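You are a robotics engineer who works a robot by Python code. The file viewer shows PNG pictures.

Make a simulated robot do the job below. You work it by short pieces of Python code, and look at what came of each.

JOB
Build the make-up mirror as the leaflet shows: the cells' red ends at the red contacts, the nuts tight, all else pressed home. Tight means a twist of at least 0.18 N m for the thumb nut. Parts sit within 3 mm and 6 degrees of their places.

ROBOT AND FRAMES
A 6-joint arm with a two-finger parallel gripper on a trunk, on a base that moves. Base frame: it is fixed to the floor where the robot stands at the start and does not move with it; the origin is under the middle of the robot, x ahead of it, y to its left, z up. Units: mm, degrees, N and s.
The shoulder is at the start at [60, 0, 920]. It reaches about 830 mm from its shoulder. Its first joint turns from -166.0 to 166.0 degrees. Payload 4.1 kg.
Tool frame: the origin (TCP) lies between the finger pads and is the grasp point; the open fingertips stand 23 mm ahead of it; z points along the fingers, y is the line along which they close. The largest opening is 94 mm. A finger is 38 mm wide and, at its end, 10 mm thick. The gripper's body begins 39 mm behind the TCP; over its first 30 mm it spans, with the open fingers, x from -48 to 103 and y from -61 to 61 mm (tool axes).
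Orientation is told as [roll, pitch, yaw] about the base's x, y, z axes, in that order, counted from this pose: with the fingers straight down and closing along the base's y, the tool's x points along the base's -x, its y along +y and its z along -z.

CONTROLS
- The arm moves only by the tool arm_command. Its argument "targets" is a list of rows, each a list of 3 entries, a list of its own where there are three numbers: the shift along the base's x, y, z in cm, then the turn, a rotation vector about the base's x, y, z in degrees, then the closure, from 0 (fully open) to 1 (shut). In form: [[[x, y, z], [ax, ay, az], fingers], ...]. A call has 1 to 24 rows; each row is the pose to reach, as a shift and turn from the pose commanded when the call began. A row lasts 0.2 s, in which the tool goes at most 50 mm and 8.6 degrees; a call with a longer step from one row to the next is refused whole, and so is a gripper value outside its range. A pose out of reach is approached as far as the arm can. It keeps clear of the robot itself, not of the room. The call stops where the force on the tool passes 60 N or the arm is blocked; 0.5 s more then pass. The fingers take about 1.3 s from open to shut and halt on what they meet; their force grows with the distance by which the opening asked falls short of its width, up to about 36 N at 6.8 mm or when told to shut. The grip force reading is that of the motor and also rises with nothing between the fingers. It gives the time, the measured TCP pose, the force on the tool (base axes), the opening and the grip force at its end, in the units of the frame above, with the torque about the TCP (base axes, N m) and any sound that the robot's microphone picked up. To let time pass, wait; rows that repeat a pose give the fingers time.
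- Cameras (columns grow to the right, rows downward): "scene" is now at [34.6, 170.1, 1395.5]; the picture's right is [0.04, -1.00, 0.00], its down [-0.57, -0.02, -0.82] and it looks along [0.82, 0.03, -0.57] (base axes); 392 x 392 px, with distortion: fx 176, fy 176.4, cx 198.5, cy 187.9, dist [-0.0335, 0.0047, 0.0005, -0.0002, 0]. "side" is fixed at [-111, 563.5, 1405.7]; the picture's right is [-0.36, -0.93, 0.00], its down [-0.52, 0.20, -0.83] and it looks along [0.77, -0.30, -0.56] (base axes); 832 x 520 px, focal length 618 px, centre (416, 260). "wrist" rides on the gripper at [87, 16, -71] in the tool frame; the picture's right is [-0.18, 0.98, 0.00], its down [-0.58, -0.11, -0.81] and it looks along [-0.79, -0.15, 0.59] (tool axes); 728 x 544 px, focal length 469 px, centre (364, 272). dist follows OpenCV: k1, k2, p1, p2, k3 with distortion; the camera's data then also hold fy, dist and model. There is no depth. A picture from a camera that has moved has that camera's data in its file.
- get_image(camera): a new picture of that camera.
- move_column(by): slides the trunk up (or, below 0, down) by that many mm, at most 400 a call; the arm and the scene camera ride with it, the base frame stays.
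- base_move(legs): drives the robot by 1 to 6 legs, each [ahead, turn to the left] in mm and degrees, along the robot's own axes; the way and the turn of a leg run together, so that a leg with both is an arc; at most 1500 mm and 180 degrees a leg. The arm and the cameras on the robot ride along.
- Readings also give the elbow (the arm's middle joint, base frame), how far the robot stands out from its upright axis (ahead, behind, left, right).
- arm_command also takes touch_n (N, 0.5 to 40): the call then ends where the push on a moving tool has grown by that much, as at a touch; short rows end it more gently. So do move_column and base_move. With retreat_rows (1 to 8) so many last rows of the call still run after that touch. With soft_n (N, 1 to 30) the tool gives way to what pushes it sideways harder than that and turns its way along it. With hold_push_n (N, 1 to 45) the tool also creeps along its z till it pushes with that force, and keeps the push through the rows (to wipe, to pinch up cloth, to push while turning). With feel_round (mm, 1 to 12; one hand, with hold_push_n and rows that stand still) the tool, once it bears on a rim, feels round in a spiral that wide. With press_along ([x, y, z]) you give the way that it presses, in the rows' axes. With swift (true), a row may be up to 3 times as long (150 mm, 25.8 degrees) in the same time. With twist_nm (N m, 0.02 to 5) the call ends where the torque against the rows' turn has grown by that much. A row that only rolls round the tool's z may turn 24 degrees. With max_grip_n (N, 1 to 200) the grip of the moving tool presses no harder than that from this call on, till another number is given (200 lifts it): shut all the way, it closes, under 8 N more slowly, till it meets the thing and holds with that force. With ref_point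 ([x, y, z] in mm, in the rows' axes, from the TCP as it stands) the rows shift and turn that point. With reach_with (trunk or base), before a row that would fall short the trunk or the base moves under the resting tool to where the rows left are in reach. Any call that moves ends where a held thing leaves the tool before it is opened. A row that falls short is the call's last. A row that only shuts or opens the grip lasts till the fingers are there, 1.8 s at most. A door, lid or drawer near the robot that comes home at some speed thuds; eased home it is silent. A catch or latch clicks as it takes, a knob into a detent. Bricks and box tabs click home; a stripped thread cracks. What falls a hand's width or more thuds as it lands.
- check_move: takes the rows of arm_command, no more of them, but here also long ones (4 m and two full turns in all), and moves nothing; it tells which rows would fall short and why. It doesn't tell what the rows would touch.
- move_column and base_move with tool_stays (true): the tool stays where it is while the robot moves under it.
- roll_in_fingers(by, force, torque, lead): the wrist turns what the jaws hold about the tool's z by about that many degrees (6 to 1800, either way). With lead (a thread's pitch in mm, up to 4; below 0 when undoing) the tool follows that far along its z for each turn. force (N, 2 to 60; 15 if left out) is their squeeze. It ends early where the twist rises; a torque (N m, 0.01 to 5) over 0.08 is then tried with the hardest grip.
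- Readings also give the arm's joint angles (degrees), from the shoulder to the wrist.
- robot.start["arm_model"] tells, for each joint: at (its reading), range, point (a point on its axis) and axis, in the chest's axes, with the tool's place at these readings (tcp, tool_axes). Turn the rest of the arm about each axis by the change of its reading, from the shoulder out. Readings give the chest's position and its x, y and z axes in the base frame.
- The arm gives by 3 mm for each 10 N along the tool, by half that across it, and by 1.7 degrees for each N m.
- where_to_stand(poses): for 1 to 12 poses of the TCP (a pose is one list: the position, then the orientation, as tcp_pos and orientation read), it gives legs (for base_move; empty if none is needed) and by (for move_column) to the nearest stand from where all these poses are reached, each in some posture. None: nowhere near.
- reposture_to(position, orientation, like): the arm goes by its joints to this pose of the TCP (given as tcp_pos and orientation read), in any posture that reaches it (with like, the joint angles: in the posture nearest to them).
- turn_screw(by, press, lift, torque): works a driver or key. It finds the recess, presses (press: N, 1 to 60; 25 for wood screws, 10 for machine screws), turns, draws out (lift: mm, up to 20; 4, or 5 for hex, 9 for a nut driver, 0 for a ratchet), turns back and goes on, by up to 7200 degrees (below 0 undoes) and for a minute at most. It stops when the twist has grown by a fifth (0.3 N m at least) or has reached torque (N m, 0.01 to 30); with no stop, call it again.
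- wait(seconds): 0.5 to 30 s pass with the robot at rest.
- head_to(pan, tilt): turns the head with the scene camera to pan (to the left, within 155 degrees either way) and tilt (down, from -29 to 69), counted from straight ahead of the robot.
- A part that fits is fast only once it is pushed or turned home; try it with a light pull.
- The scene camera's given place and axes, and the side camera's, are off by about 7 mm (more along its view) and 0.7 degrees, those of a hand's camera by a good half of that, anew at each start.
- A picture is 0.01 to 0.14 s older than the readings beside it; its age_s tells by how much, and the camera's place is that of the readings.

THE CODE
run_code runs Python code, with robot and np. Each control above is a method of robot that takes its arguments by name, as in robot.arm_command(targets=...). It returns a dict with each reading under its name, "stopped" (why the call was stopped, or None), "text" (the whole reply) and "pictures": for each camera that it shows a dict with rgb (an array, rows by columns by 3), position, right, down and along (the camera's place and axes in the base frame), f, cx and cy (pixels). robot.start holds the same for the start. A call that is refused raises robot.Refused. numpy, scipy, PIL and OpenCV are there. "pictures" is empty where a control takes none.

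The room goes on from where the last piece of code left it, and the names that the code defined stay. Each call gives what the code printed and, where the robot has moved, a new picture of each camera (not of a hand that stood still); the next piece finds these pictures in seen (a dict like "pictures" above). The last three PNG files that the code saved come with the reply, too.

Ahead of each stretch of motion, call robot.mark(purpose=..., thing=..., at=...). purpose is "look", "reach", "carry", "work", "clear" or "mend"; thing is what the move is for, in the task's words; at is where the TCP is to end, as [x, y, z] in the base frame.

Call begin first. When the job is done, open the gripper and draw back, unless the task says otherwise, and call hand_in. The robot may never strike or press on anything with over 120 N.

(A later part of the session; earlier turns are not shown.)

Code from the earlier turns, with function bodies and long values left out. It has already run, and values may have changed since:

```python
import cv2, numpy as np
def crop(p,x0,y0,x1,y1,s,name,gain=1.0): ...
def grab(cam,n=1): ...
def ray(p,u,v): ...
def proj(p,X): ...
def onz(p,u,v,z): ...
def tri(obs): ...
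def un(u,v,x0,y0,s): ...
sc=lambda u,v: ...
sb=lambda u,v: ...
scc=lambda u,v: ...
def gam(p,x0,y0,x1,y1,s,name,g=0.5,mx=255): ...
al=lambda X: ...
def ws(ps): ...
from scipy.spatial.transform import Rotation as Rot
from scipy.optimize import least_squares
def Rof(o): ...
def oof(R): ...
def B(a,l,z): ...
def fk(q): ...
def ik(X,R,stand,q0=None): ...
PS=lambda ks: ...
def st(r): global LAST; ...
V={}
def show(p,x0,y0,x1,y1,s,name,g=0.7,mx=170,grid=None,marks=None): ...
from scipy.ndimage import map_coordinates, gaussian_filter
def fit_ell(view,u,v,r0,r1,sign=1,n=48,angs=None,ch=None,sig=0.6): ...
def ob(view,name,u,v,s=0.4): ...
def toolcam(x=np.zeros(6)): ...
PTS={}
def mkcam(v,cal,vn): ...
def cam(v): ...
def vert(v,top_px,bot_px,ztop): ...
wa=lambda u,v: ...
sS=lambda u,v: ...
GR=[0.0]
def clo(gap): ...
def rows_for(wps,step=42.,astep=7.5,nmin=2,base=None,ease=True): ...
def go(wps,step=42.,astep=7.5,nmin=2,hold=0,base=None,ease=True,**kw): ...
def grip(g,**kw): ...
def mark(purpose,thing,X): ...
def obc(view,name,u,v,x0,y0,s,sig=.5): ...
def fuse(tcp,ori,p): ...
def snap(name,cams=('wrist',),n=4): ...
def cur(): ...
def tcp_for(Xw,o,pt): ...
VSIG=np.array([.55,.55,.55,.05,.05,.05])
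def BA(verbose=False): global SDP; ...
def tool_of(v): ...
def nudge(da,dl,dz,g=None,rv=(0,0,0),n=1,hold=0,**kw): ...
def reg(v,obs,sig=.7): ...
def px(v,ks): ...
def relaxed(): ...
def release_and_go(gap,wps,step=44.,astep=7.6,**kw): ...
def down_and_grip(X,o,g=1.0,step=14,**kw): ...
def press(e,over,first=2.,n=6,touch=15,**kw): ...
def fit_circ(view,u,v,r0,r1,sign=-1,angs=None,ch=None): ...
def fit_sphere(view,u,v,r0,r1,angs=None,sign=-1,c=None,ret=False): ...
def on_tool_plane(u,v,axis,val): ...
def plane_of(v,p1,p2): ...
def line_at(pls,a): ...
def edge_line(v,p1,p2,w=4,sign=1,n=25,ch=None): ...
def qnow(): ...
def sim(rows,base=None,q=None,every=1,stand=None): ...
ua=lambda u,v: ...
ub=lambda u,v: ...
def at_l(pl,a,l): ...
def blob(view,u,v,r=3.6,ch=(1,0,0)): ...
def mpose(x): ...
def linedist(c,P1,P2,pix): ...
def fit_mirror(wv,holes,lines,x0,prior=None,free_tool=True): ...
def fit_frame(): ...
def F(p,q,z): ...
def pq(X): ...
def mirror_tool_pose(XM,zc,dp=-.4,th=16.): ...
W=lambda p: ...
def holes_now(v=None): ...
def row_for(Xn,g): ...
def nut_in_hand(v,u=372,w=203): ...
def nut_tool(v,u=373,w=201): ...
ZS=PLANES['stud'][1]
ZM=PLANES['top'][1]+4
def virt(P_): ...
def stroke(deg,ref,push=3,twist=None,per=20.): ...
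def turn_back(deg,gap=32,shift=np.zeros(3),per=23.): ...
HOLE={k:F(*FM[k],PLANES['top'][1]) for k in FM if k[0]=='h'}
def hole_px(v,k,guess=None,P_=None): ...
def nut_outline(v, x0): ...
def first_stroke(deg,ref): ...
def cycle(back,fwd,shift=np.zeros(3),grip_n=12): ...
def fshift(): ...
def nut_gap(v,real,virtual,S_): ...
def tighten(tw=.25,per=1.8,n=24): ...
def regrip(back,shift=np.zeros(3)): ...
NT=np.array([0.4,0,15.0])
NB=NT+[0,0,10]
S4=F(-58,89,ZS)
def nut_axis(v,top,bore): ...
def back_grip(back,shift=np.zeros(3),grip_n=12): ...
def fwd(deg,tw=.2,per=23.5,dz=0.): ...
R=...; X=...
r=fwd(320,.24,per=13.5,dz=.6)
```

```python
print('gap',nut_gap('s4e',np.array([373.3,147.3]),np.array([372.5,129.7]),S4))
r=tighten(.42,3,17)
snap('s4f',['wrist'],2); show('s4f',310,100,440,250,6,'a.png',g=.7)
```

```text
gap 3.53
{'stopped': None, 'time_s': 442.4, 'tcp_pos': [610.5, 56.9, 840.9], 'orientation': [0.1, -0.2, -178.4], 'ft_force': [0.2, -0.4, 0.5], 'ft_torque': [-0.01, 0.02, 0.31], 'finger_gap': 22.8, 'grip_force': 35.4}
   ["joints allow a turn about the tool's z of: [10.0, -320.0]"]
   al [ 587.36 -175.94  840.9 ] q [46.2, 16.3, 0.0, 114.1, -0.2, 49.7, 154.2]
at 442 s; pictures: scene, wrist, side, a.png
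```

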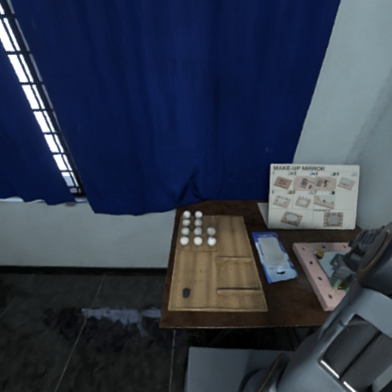

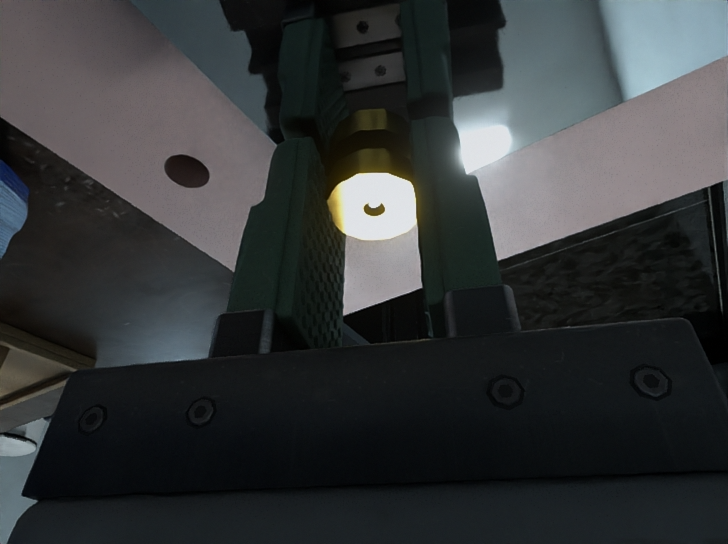

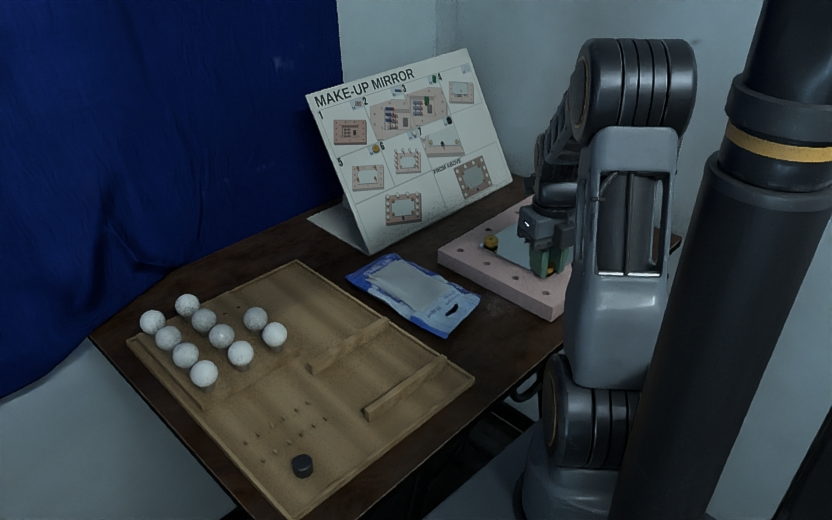

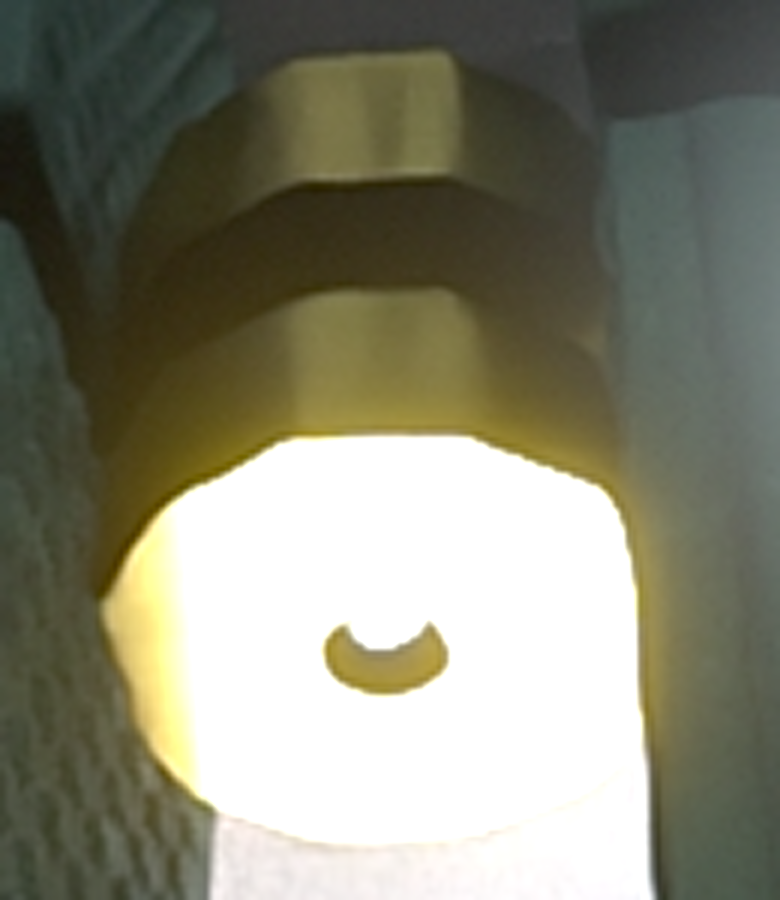

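```python
S1=F(58,89,ZS); o1=[0,0,-80]
X,R=cur(); X1=np.r_[S1[:2],842.3]
mark('reach','thumb nut',X1)
from scipy.spatial.transform import Rotation as Ro
wps=[(X+[0,0,20],[0,0,-166],None),((X+X1)/2+[0,0,30],[0,0,-125],None),(X1+[0,0,20],[0,0,-84],None),(X1,o1,None)]
r=release_and_go(38,wps,step=30,astep=8.2)
snap('v1',['wrist'],3); show('v1',310,100,440,250,6,'a.png',g=.7)
print(proj(cam('v1'),np.r_[S1[:2],ZM+13.5]))
```

```text
{'stopped': None, 'time_s': 446.3, 'tcp_pos': [715.9, 105.8, 842.8], 'orientation': [0.1, 0.0, -80.7], 'ft_force': [0.3, -0.4, 0.5], 'ft_torque': [-0.03, 0.02, -0.02], 'finger_gap': 37.8, 'grip_force': 0.0}
   ["joints allow a turn about the tool's z of: [100.0, -240.0]"]
   al [ 703.4  -170.08  842.8 ] q [35.8, 29.2, 0.0, 94.1, -0.1, 56.8, 66.8]
[[373.15 207.66]]
at 446 s; pictures: scene, wrist, side, a.png
```

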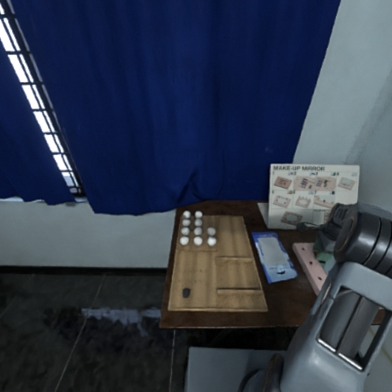

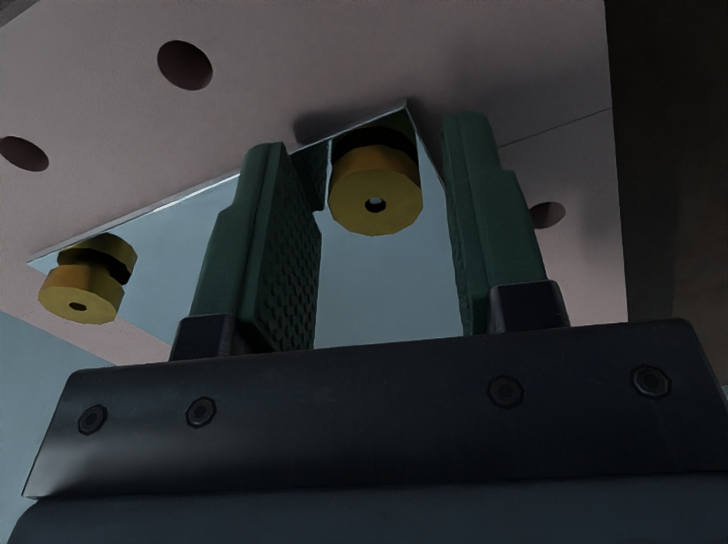

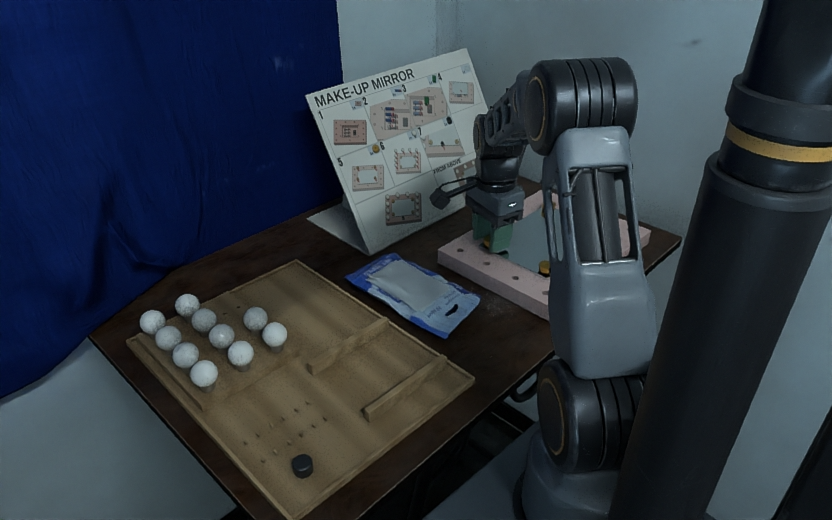

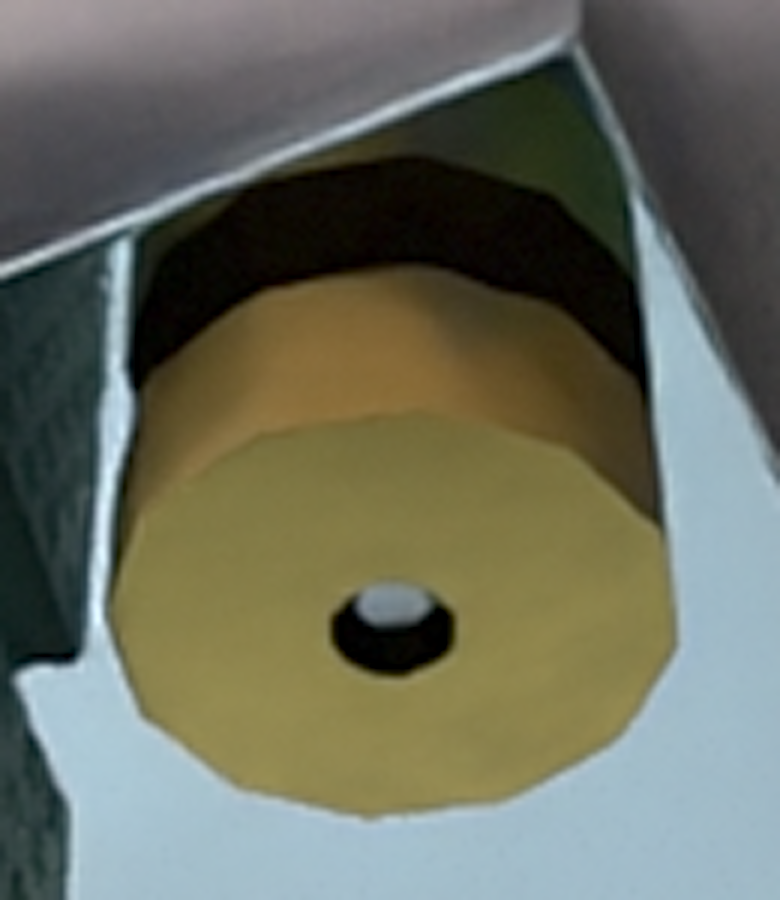

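```python
print('gap',nut_gap('v1',np.array([380,144.]),np.array([379.2,125.8]),S1))
X,R=cur(); mark('work','thumb nut',X)
s=(R@np.array([0,.25,0])/10).tolist()
r=robot.arm_command(targets=[[s,[0,0,0],1.]],max_grip_n=200); GR[0]=1.; st(r)
r=tighten(.3,4,15)
snap('v2',['wrist'],2); show('v2',310,100,440,250,6,'a.png',g=.7)
```

```text
gap 3.72
{'stopped': None, 'time_s': 447.0, 'tcp_pos': [716.2, 105.8, 842.5], 'orientation': [0.1, 0.0, -80.7], 'ft_force': [0.1, 0.8, 0.0], 'ft_torque': [-0.01, 0.04, 0.05], 'finger_gap': 23.7, 'grip_force': 36.0}
   ["joints allow a turn about the tool's z of: [100.0, -240.0]"]
   al [ 703.68 -170.2   842.5 ] q [35.8, 29.3, 0.0, 94.0, -0.1, 56.7, 66.8]
{'stopped': 'stopped in row 10: the torque grew by the amount asked; the commanded pose is now the measured one', 'time_s': 450.1, 'tcp_pos': [716.3, 105.6, 842.9], 'orientation': [0.0, -0.1, -111.9], 'ft_force': [-0.2, 0.5, 0.2], 'ft_torque': [0.01, 0.0, -0.15], 'finger_gap': 22.7, 'grip_force': 36.1}
   ["joints allow a turn about the tool's z of: [70.0, -270.0]"]
   al [ 703.7  -170.42  842.9 ] q [35.8, 29.3, 0.0, 93.9, -0.1, 56.8, 98.0]
at 450 s; pictures: scene, wrist, side, a.png
```

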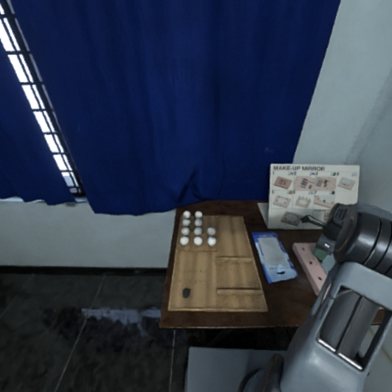

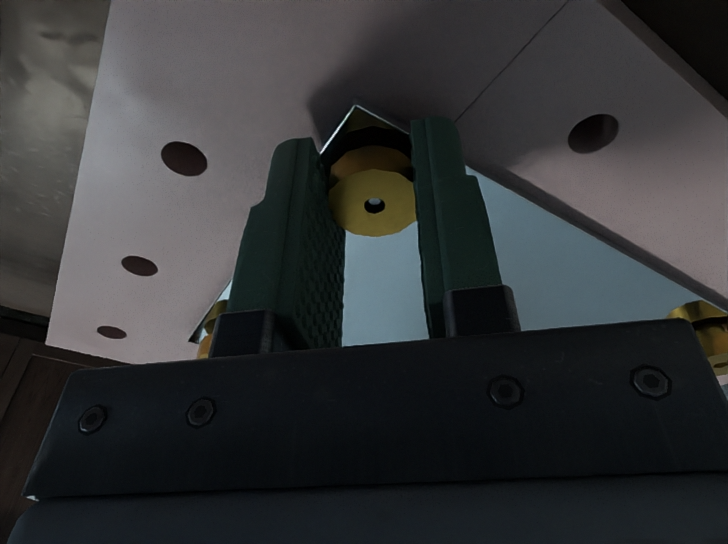

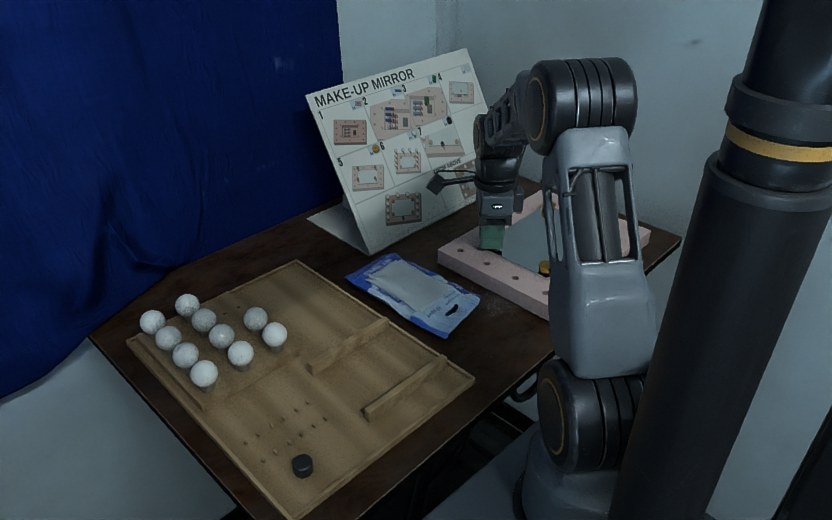

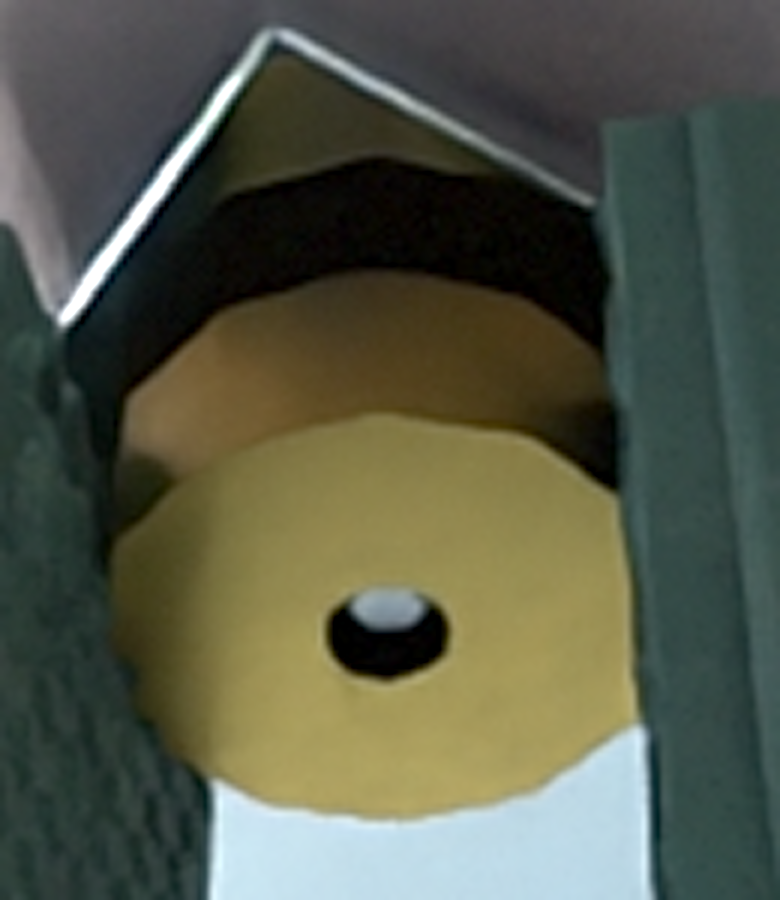

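```python
r=tighten(.52,3,8)
snap('v3',['wrist'],2); show('v3',310,100,440,250,6,'a.png',g=.7)
```

```text
{'stopped': None, 'time_s': 452.8, 'tcp_pos': [716.5, 105.6, 842.9], 'orientation': [0.0, -0.1, -134.6], 'ft_force': [0.4, -0.2, 0.0], 'ft_torque': [0.0, -0.04, 0.37], 'finger_gap': 22.7, 'grip_force': 36.0}
   ["joints allow a turn about the tool's z of: [50.0, -290.0]"]
   al [ 703.89 -170.5   842.9 ] q [35.8, 29.4, 0.0, 93.9, -0.1, 56.8, 120.7]
at 453 s; pictures: scene, wrist, side, a.png
```

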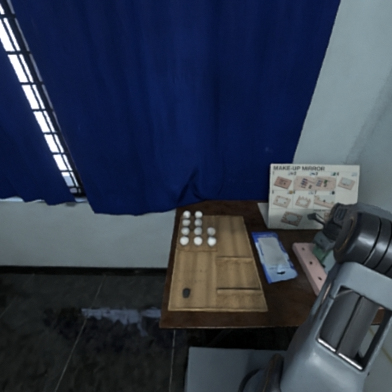

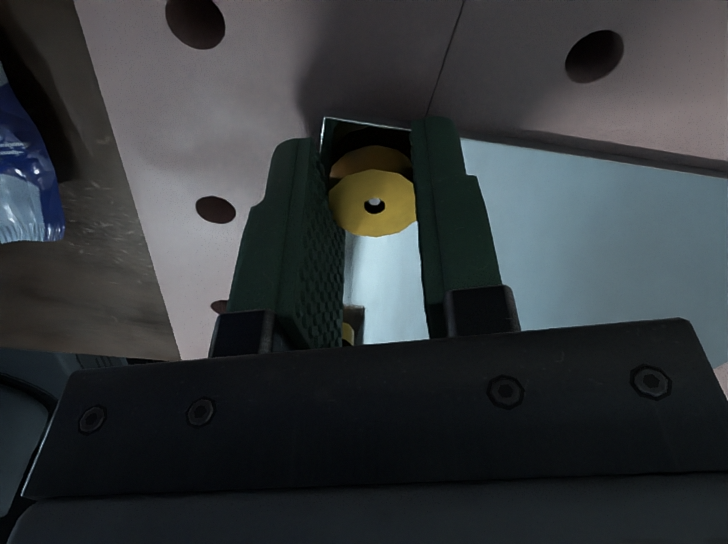

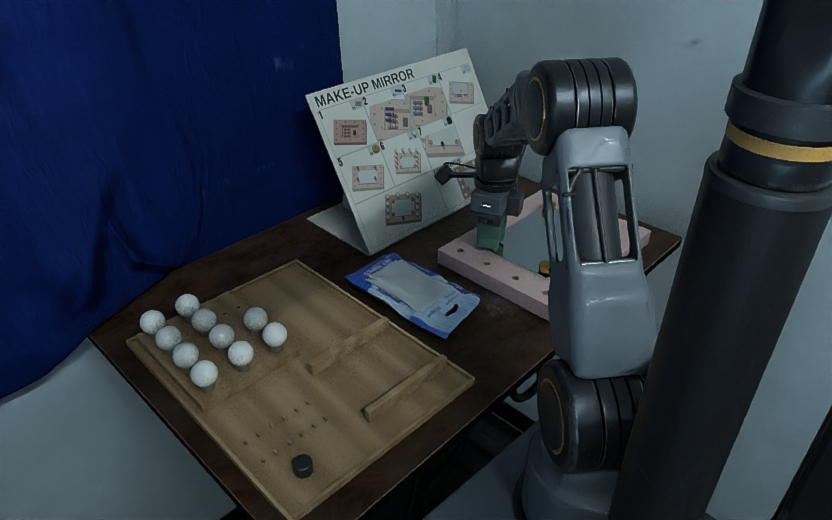

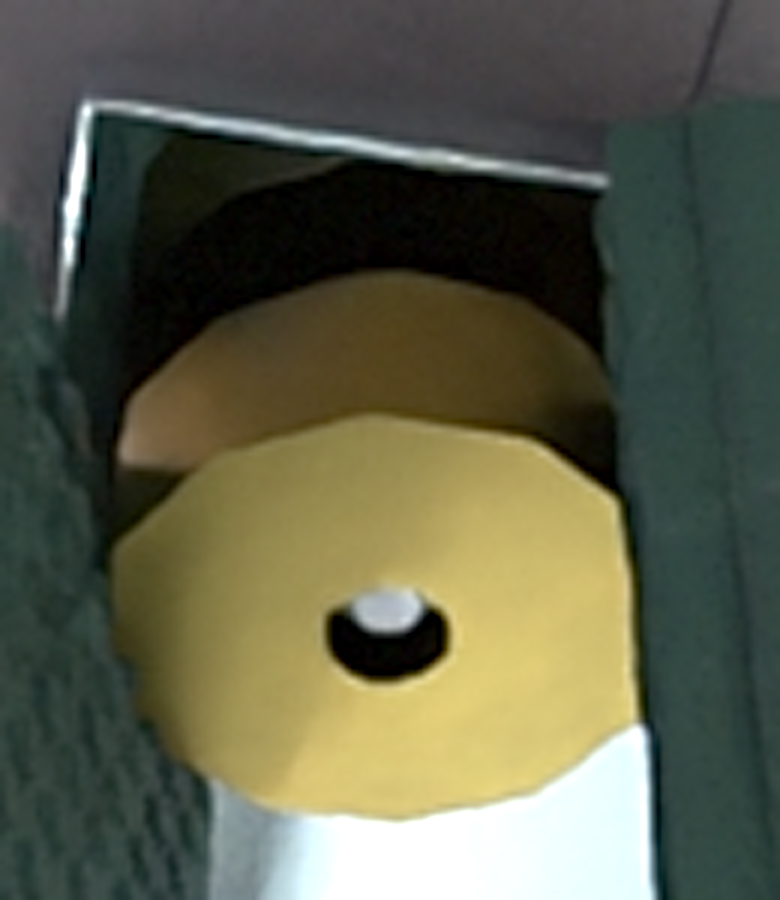

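```python
print({k:al(PTS[k]).round(1).tolist() for k in PTS if k[0]=='b' and k[1:].isdigit()})
SB=np.array([0,0,10.]); ZB=826.6
oB=[0,-12,23.5]
Xg=tcp_for(np.r_[PTS['b3'][:2],ZB],oB,SB); Xh=Xg+[0,0,40]
X,R=cur(); a0=al(X)
mark('reach','bulb',Xg)
wps=[(X+[0,0,24],[0,0,-122],None),(B(715,20,905),[0,-4,-68],None),(B(835,295,903),[0,-11,8],None),(Xh,oB,None)]
wps=[(p,o,clo(42)) for p,o,g in wps]
rows=rows_for(wps,46,8.3); print(len(rows)); print(robot.check_move(targets=rows)['text'])
```

```text
{'b0': [742.9, 354.5, 826.7], 'b1': [792.5, 355.9, 826.7], 'b2': [842.2, 357.4, 826.7], 'b3': [893.4, 358.9, 826.7], 'b4': [744.5, 299.7, 826.7], 'b5': [794.6, 301.2, 826.7], 'b6': [844.2, 302.5, 826.7], 'b7': [894.2, 303.9, 826.7], 'b8': [746.1, 244.6, 826.7], 'b9': [795.8, 246.0, 826.7]}
21
every row is in reach
at 453 s; pictures: scene, wrist, side
```

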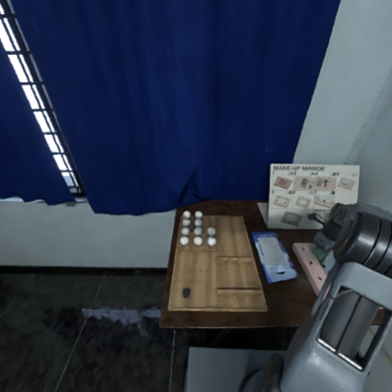

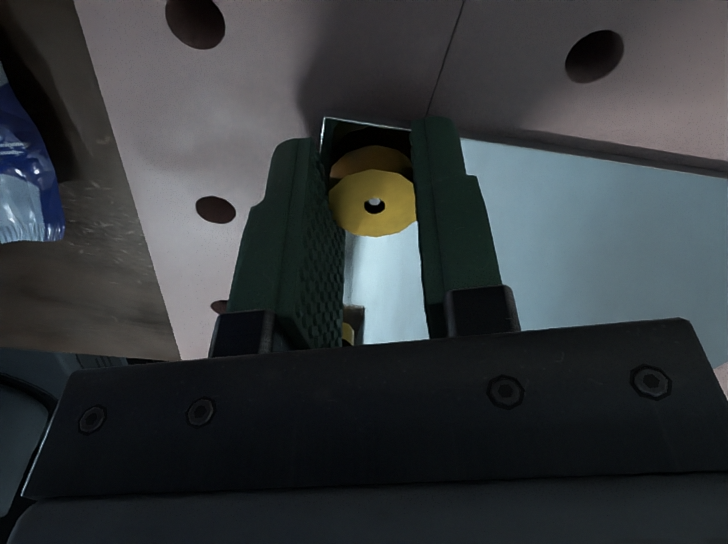

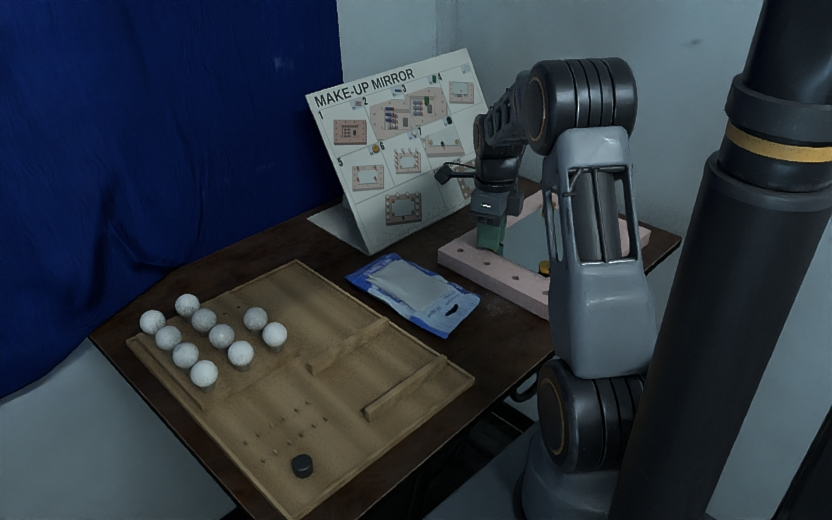

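```python
r=release_and_go(42,wps,step=46,astep=8.3)
snap('h3',['wrist'],3)
for k in ['b%d'%i for i in range(10)]: print(k,proj(cam('h3'),PTS[k])[0].round(1))
```

```text
{'stopped': None, 'time_s': 458.3, 'tcp_pos': [692.9, 666.0, 877.7], 'orientation': [0.4, -12.0, 22.5], 'ft_force': [-1.3, 0.9, -0.1], 'ft_torque': [-0.05, 0.02, 0.0], 'finger_gap': 42.0, 'grip_force': 0.0}
   ["joints allow a turn about the tool's z of: [140.0, -190.0]"]
   al [891.93 357.94 877.7 ] q [-24.1, 49.4, 0.0, 54.5, -4.9, 65.1, 25.0]
b0 [ -3947.5 -16032.5]
b1 [ 172.5 -629.3]
b2 [316.4 -93.1]
b3 [367.7  98.2]
b4 [-2793.1 -3703.6]
b5 [-234.6 -422.1]
b6 [ 73.  -26.6]
b7 [194.2 129.1]
b8 [-2618.4 -1858.4]
b9 [-539.3 -282.5]
at 458 s; pictures: scene, wrist, side
```

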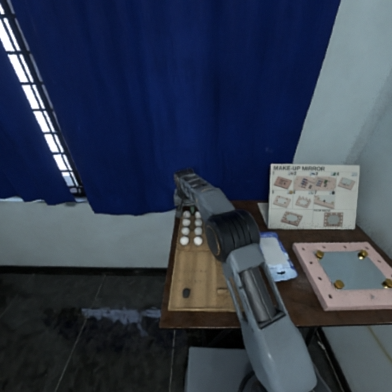

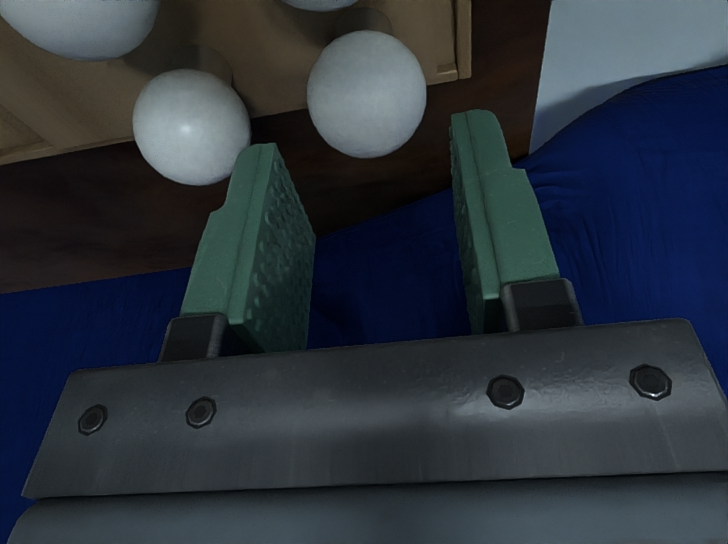

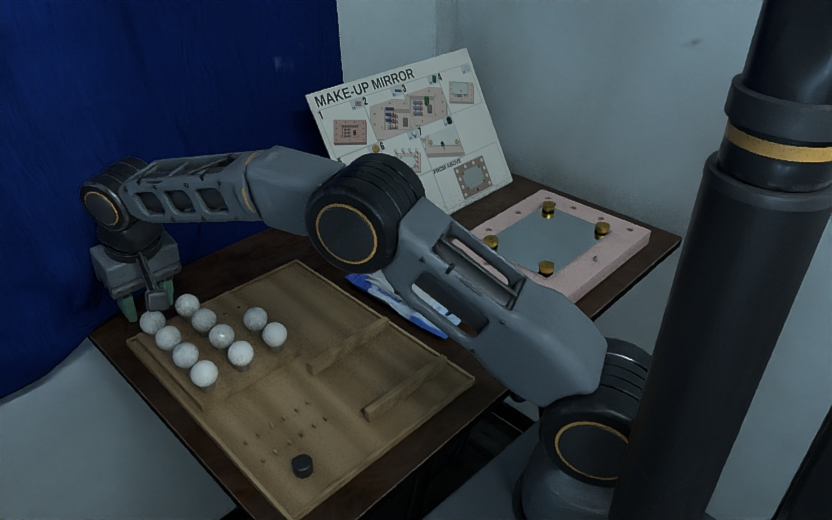

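```python
RB=17.3
def sphere3d(v,P0,angs=None,w=.16,RB_=None,sign=-1):
    c=cam(v); P0=np.array(P0,float); g=gaussian_filter(V[v]['f32'].mean(2),.7); Rb=RB_ or RB
    for it,ww in enumerate((w,.06)):
        d=P0-c['position']; L=np.linalg.norm(d); d/=L; a0=np.arcsin(Rb/L)
        e1=np.array(c['right'])-d*(np.array(c['right'])@d); e1/=np.linalg.norm(e1); e2=np.cross(d,e1)
        D=[]
        for t in np.radians(np.arange(0,360,4) if angs is None else angs):
            aa=a0*np.linspace(1-ww,1+ww,121); dirs=np.cos(aa)[:,None]*d+np.sin(aa)[:,None]*(np.cos(t)*e1+np.sin(t)*e2)
            uv=proj(c,c['position']+100*dirs)
            if uv.min()<1 or uv[:,0].max()>g.shape[1]-2 or uv[:,1].max()>g.shape[0]-2: continue
            pr=map_coordinates(g,[uv[:,1],uv[:,0]],order=1,mode='nearest'); gr=np.gradient(gaussian_filter(pr,3)); gr=np.abs(gr) if sign==0 else sign*gr
            D.append(dirs[np.argmax(gr)])
        D=np.array(D); rng=np.random.default_rng(0); best=None
        for _ in range(400):
            i=rng.choice(len(D),3,replace=False)
            try: n=np.linalg.solve(D[i],np.ones(3))
            except: continue
            ca=1/np.linalg.norm(n); n=n*ca
            if ca>=1 or abs(np.arccos(ca)/a0-1)>.08: continue
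            e=np.abs(np.arccos(np.clip(D@n,-1,1))-np.arccos(ca))*c['f']; sc=np.minimum(e,1.).sum()
            if best is None or sc<best[0]: best=(sc,e<.8)
        m=best[1]; n=np.linalg.lstsq(D[m],np.ones(m.sum()),rcond=None)[0]; ca=1/np.linalg.norm(n); n*=ca
        P0=c['position']+n*Rb/np.sin(np.arccos(ca))
    return P0,n,int(m.sum()),len(m)
for k in('b3','b7'):
    P,n,a,b=sphere3d('h3',PTS[k]); c=cam('h3'); Pz=c['position']+n*(ZB-c['position'][2])/n[2]
    print(k,al(P),a,b,'on z',al(Pz),'prior',al(PTS[k]))
print(al(tool_of('h3')[0]), oof(tool_of('h3')[1]))
```

```text
b3 [892.53 358.55 826.74] 86 90 on z [892.67 358.53 826.6 ] prior [893.35 358.91 826.67]
b7 [894.64 303.35 826.05] 77 90 on z [894.09 303.71 826.6 ] prior [894.24 303.86 826.68]
[891.13 358.56 877.83] [  0.37 -11.94  22.54]
at 458 s; pictures: none, as the robot has not moved
```

```python
P,n,a,b=sphere3d('h3',PTS['b3']); PTS['b3']=np.r_[P[:2],ZB]
Xg=tcp_for(P,oB,SB)
r=down_and_grip(Xg,oB,1.0,step=16,max_grip_n=20)
snap('g3',['wrist'],3)
X,R=tool_of('g3'); P,n,a,b=sphere3d('g3',X+R@SB,angs=np.r_[50:135:3,225:320:3],sign=0); print('in tool',R.T@(P-X),a,b,al(P))
show('g3',250,60,500,340,3,'a.png',g=.7)
```

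```text
{'stopped': None, 'time_s': 460.3, 'tcp_pos': [691.9, 665.7, 836.4], 'orientation': [-0.3, -12.0, 23.8], 'ft_force': [-0.6, 0.0, 0.0], 'ft_torque': [-0.01, -0.03, 0.0], 'finger_gap': 33.5, 'grip_force': 18.2}
   ['mean force: [0.13, 0.19, 0.09]', "joints allow a turn about the tool's z of: [140.0, -190.0]"]
   al [890.89 358.04 836.4 ] q [-24.2, 51.2, 0.0, 58.2, -5.6, 59.7, 24.7]
in tool [ 0.76 -0.02 10.21] 39 61 [891.9  358.28 826.65]
at 460 s; pictures: scene, wrist, side, a.png
```

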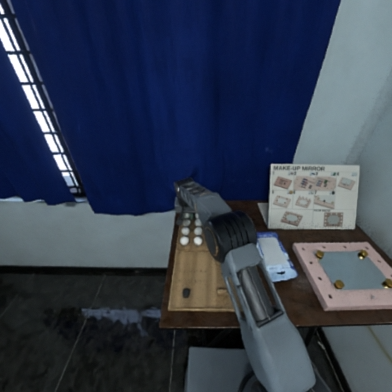

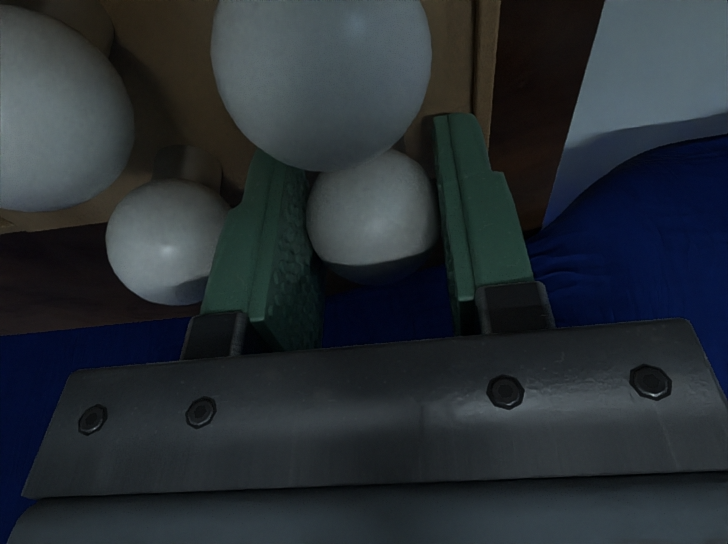

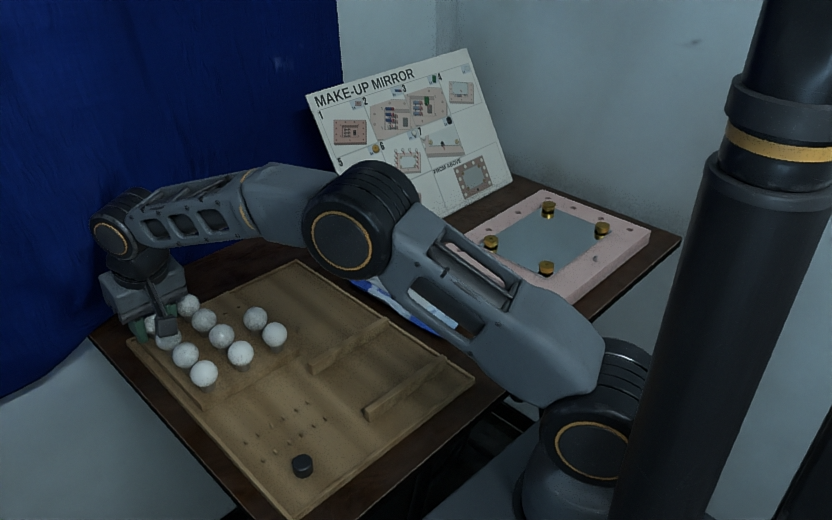

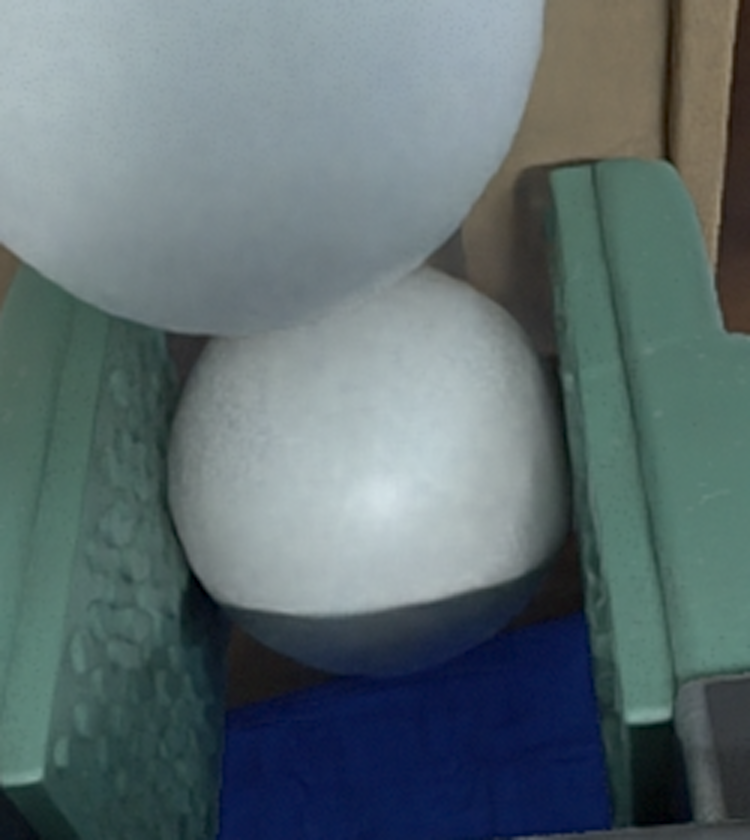

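```python
ZT=HOLE['hR4'][2]; HC=26.3
SBk=R.T@(P-X); print(ZT,SBk)
Xg,Rg=tool_of('g3'); AXk=Rg.T@np.array([0,0,-1.])
def place_R(Rg,yaw0,yaw): return Rot.from_euler('z',yaw-yaw0,degrees=True).as_matrix()@Rg
Rp=place_R(Rg,23.5,-20)
Xh=tcp_for(HOLE['hR4']+[0,0,HC+20],Rp,SBk)
mark('carry','bulb',Xh-[0,0,20])
wps=[(Xg+[0,0,25],None,None),(Xg+B(-3,-3,62),None,None),(B(845,290,912),place_R(Rg,23.5,18),None),(B(765,50,908),place_R(Rg,23.5,0),None),(Xh+B(-8,55,32),place_R(Rg,23.5,-18),None),(Xh+[0,0,12],Rp,None),(Xh,Rp,None)]
rows=rows_for(wps,44,7.5); print(len(rows)); print(robot.check_move(targets=rows)['text'])
r=go(wps,step=44,astep=7.5)
snap('p3',['wrist'],3); show('p3',270,40,480,300,4,'a.png',g=.8)
print([ (k,proj(cam('p3'),HOLE[k])[0].round(1)) for k in HOLE if 0<proj(cam('p3'),HOLE[k])[0][0]<728 and 0<proj(cam('p3'),HOLE[k])[0][1]<400])
```

```text
810.8673331007356 [ 0.76 -0.02 10.21]
20
every row is in reach
{'stopped': None, 'time_s': 464.8, 'tcp_pos': [836.7, -84.6, 866.0], 'orientation': [-0.1, -12.5, -20.0], 'ft_force': [0.1, -0.4, -0.3], 'ft_torque': [-0.02, -0.04, 0.0], 'finger_gap': 33.5, 'grip_force': 17.7}
   ["joints allow a turn about the tool's z of: [180.0, -160.0]"]
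   al [ 744.08 -391.87  866.  ] q [49.8, 60.8, 0.0, 35.8, 1.6, 71.1, -8.2]
[('hR4', array([368.1,  85. ]))]
at 465 s; pictures: scene, wrist, side, a.png
```

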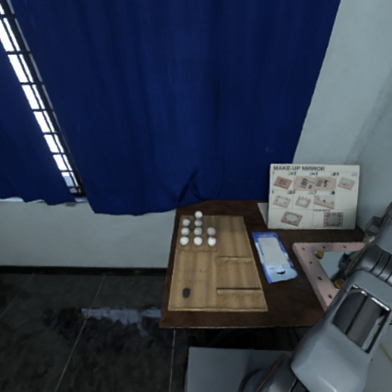

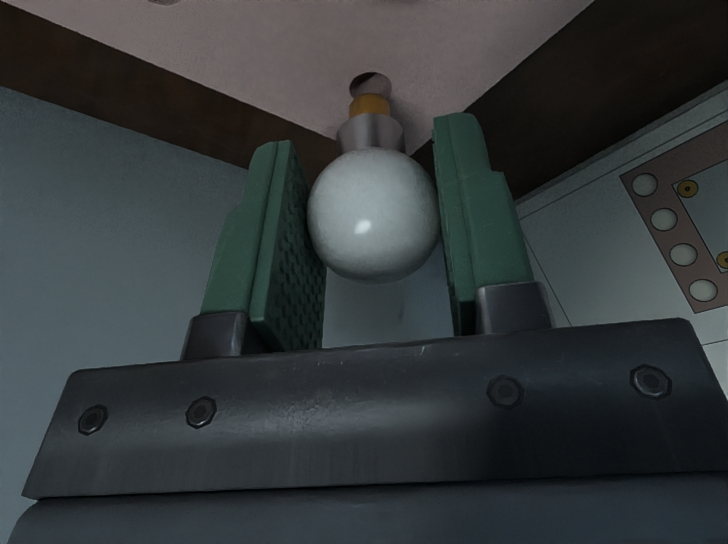

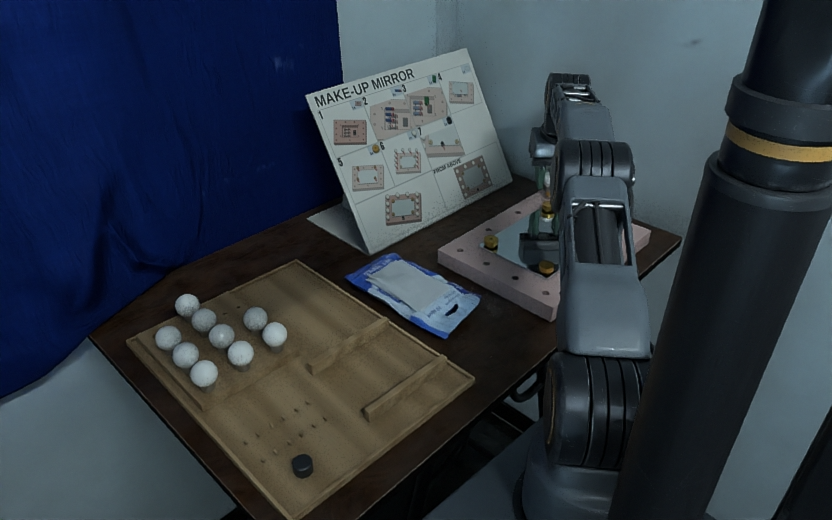

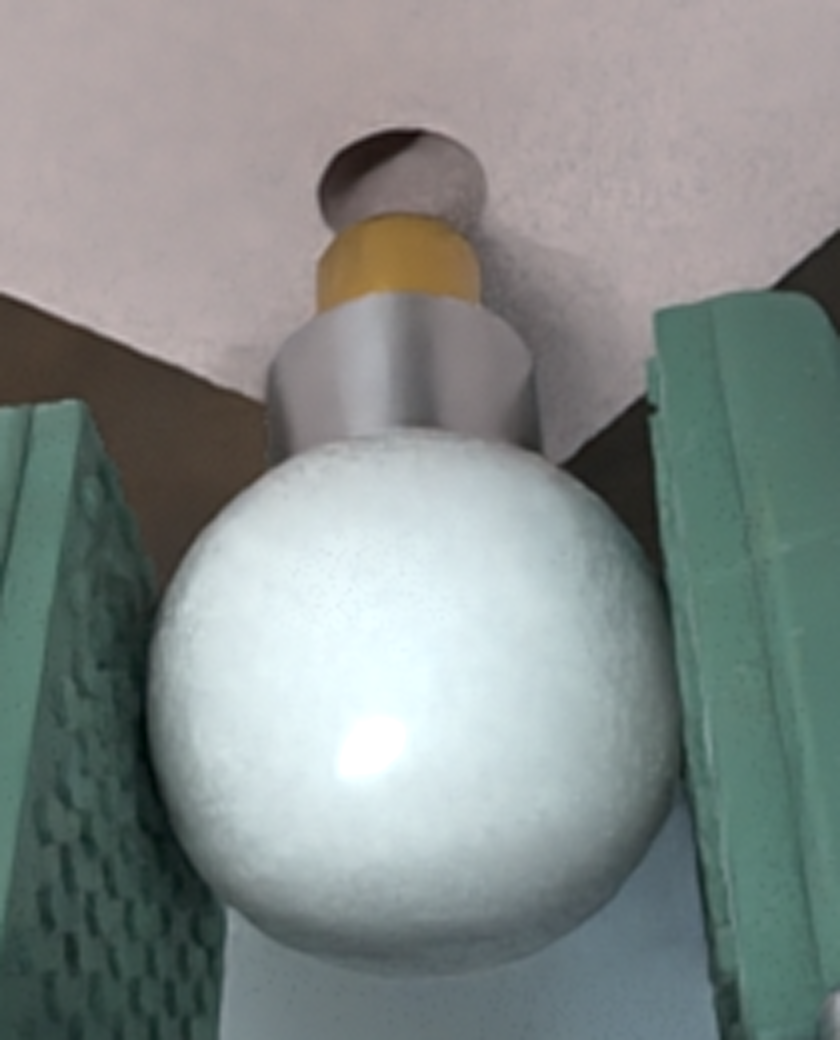

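```python
v='p3'; X,R=tool_of(v); c=cam(v)
P,n,a,b=sphere3d(v,X+R@SBk,sign=0); print('in tool',R.T@(P-X),a,b,al(P))
def arc_edges(v,C,r,angs,w=1.2,chan=None,sign=0):
    """edge points near a horizontal circle; angs are counted from the direction to the camera"""
    c=cam(v); f=V[v]['f32']; g=gaussian_filter(f.mean(2) if chan is None else f@np.array(chan,float),.6)
    d=c['position']-C; a0=np.arctan2(d[1],d[0]); E=[]
    for t in a0+np.radians(angs):
        rs=np.linspace(r-w,r+w,81); uv=proj(c,C+np.outer(rs,[np.cos(t),np.sin(t),0]))
        pr=map_coordinates(g,[uv[:,1],uv[:,0]],order=1,mode='nearest'); gr=np.gradient(gaussian_filter(pr,3)); gr=np.abs(gr) if sign==0 else sign*gr
        E.append(uv[np.argmax(gr[3:-3])+3])
    return np.array(E)
def circ_fit(v,E,z,r=None):
    c=cam(v); H=np.array([onz(c,*e,z) for e in E])[:,:2]
    d=c['position'][:2]-H.mean(0); d/=np.linalg.norm(d)
    if r is None:
        s=least_squares(lambda x:np.hypot(*(H-x[:2]).T)-x[2],[*(H.mean(0)-3*d),6],loss='cauchy',f_scale=.1)
    else:
        s=least_squares(lambda x:np.hypot(*(H-x[:2]).T)-r,H.mean(0)-.5*r*d,loss='cauchy',f_scale=.1)
    return np.r_[s.x[:2],z],(s.x[2] if r is None else r),int((np.abs(s.fun)<.2).sum()),len(E)
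Eh=arc_edges(v,HOLE['hR4'],6.2,np.arange(-110,111,5),w=1.8,sign=1); Hc=circ_fit(v,Eh,ZT); print('hole',al(Hc[0]),Hc[1:],'prior',al(HOLE['hR4']))
for h in(36,37,38,39):
    C=P-[0,0,h]; Es=arc_edges(v,C,5.7,np.arange(-85,86,5),w=1.8,chan=[1,0,-1],sign=-1); s=circ_fit(v,Es,C[2]); print('stem',h,al(s[0]-P),s[1:])
C=P-[0,0,HC]; Ec=arc_edges(v,C,9.,np.arange(-85,86,5),w=1.8); s=circ_fit(v,Ec,C[2]); print('collar',al(s[0]-P),s[1:])
show(v,330,60,410,160,10,'a.png',g=.8,marks=[tuple(e) for e in np.vstack([Eh,Es,Ec])])
```

```text
in tool [ 0.67  0.06 10.33] 60 90 [ 744.53 -392.81  855.44]
hole [ 745.9  -393.05  810.87] (np.float64(6.313262664370821), 45, 45) prior [ 744.54 -392.33  810.87]
stem 36 [  0.19   0.05 -36.  ] (np.float64(5.758422048966797), 35, 35)
stem 37 [  0.86  -0.74 -37.  ] (np.float64(5.79855767863723), 35, 35)
stem 38 [  0.67  -0.66 -38.  ] (np.float64(5.006200089906391), 30, 35)
stem 39 [  0.15  -0.14 -39.  ] (np.float64(4.261142299877418), 25, 35)
collar [  0.34  -0.47 -26.3 ] (np.float64(9.374311113736656), 29, 35)
at 465 s; pictures: a.png
```

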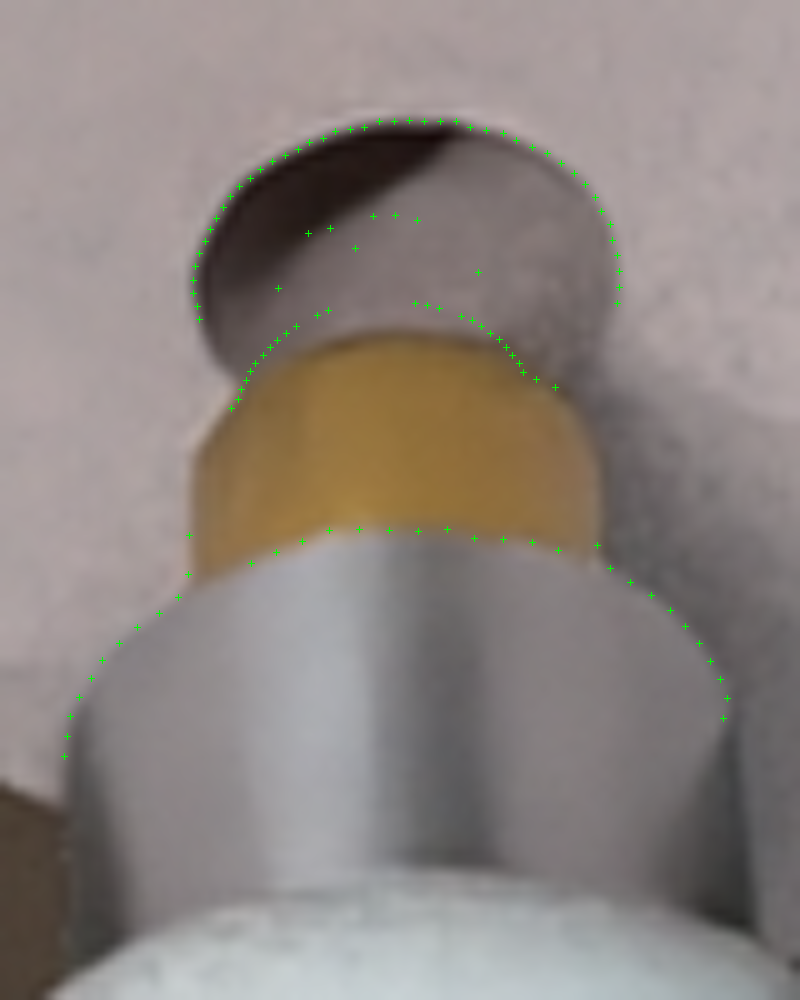

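```python
print(VSIG)
c=cam('p3')
for uv in[(2,86),(150,122),(330,167),(585,3),(500,80),(440,137)]: print(uv,pq(onz(c,*uv,ZT)))
```

```text
[0.55 0.55 0.55 0.05 0.05 0.05]
(2, 86) [   2.31 -191.84  810.87]
(150, 122) [  40.45 -184.93  810.87]
(330, 167) [ 100.75 -174.71  810.87]
(585, 3) [120.23 -84.24 810.87]
(500, 80) [ 121.66 -112.4   810.87]
(440, 137) [ 123.97 -140.51  810.87]
at 465 s; pictures: none, as the robot has not moved
```

```python
c=cam('p3')
for uv in[(2,28),(150,75),(330,134),(585,3),(500,78),(420,148)]: print(uv,pq(onz(c,*uv,ZT)))
def in_fingers(uv):
    u,w=uv[...,0],uv[...,1]
    return (w>372-(u-70)*.085-14)|((u>150)&(u<600)&(w>100)&(u>255-(w-130)*.45)&(u<500+(w-110)*.35))
def edge_pts(v,side,D,w=2.5,step=4.,sign=0):
    c=cam(v); g=gaussian_filter(V[v]['f32'].mean(2),.7); E=[]
    L=110 if side in'LR' else 155
    for t in np.arange(-L,L+1,step):
        ds=np.linspace(D-w,D+w,101)
        if side=='L': Pp=[F(t,d,ZT) for d in ds[[0,-1]]]
        if side=='R': Pp=[F(t,-d,ZT) for d in ds[[0,-1]]]
        if side=='F': Pp=[F(d,t,ZT) for d in ds[[0,-1]]]
        if side=='N': Pp=[F(-d,t,ZT) for d in ds[[0,-1]]]
        Pl=Pp[0]+np.outer(np.linspace(0,1,101),Pp[1]-Pp[0])
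        if ((Pl[0]-c['position'])@c['along'])<40 or np.linalg.norm(Pl[0]-c['position'])>230: continue
        uv=proj(c,Pl)
        if uv.min()<3 or uv[:,0].max()>724 or uv[:,1].max()>540 or in_fingers(uv).any(): continue
        pr=map_coordinates(g,[uv[:,1],uv[:,0]],order=1,mode='nearest'); gr=-np.gradient(gaussian_filter(pr,3))
        if sign==0: gr=np.abs(gr)
        i=np.argmax(gr[4:-4])+4
        if abs(pr[:8].mean()-pr[-8:].mean())>8: E.append(uv[i])
    return np.array(E).reshape(-1,2)
def vis_holes(v,skip=()):
    out=[]
    for k in HOLE:
        if k in skip: continue
        c=cam(v)
        if (HOLE[k]-c['position'])@c['along']<40 or np.linalg.norm(HOLE[k]-c['position'])>230: continue
        ring=proj(c,HOLE[k]+8*np.array([[np.cos(a),np.sin(a),0] for a in np.linspace(0,6.28,12)]))
        if ring.min()>2 and ring[:,0].max()<725 and not in_fingers(ring).any(): out.append(k)
    return out
for v in('s3c','s3d','s3e','s3h','v2','v3','s4e','s3g','s3i','v1'):
    ks=vis_holes(v)
    if len(ks)<2: print(v,ks); continue
    import io,contextlib
    with contextlib.redirect_stdout(io.StringIO()): obs=[(HOLE[k],hole_px(v,k)) for k in ks]
    fu=LAST.get('fused'); reg(v,obs,.25); LAST['fused']=fu
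    for sd,D in(('L',160),('R',160),('F',120),('N',120)):
        E=edge_pts(v,sd,D,w=4)
        if len(E)>4:
            H=np.array([pq(onz(cam(v),*e,ZT)) for e in E]); x=np.abs(H[:,1 if sd in'LR' else 0]); print('   ',sd,len(E),np.median(x).round(2),x.std().round(2))
```

```text
(2, 28) [   2.37 -169.47  810.87]
(150, 75) [  36.19 -165.29  810.87]
(330, 134) [  91.5  -159.27  810.87]
(585, 3) [120.23 -84.24 810.87]
(500, 78) [ 121.06 -111.89  810.87]
(420, 148) [ 121.97 -148.6   810.87]
reg s3c [-0.15  0.59  0.26  0.1  -0.02  0.1 ] res [[0.2, 0.4], [-0.1, 0.0], [0.1, -0.0], [-0.1, -0.3]]
    R 17 160.0 0.02
    F 20 119.92 0.37
reg s3d [-0.92  0.42 -0.28  0.05 -0.01  0.03] res [[0.1, 0.2], [-0.0, -0.1], [0.1, 0.0], [-0.1, -0.2]]
    R 16 160.0 0.04
    F 20 119.92 0.34
reg s3e [-0.04  0.48  0.22  0.06 -0.01 -0.  ] res [[-0.1, 0.1], [0.1, 0.0], [0.1, -0.0], [-0.2, -0.1]]
    R 16 160.0 0.03
    F 20 119.92 0.05
reg s3h [-0.05  0.3   0.    0.04 -0.02  0.02] res [[-0.1, 0.2], [0.1, -0.0], [-0.1, -0.2]]
    R 32 160.0 0.06
    F 12 119.92 0.04
reg v2 [-0.19 -0.11 -0.05  0.    0.03  0.01] res [[-0.1, 0.1], [0.1, -0.0], [-0.0, -0.1]]
    L 33 159.84 0.07
    F 9 120.0 1.31
v3 ['hF2']
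s4e []
s3g ['hR4']
s3i []
v1 ['hL3']
at 465 s; pictures: none, as the robot has not moved
```

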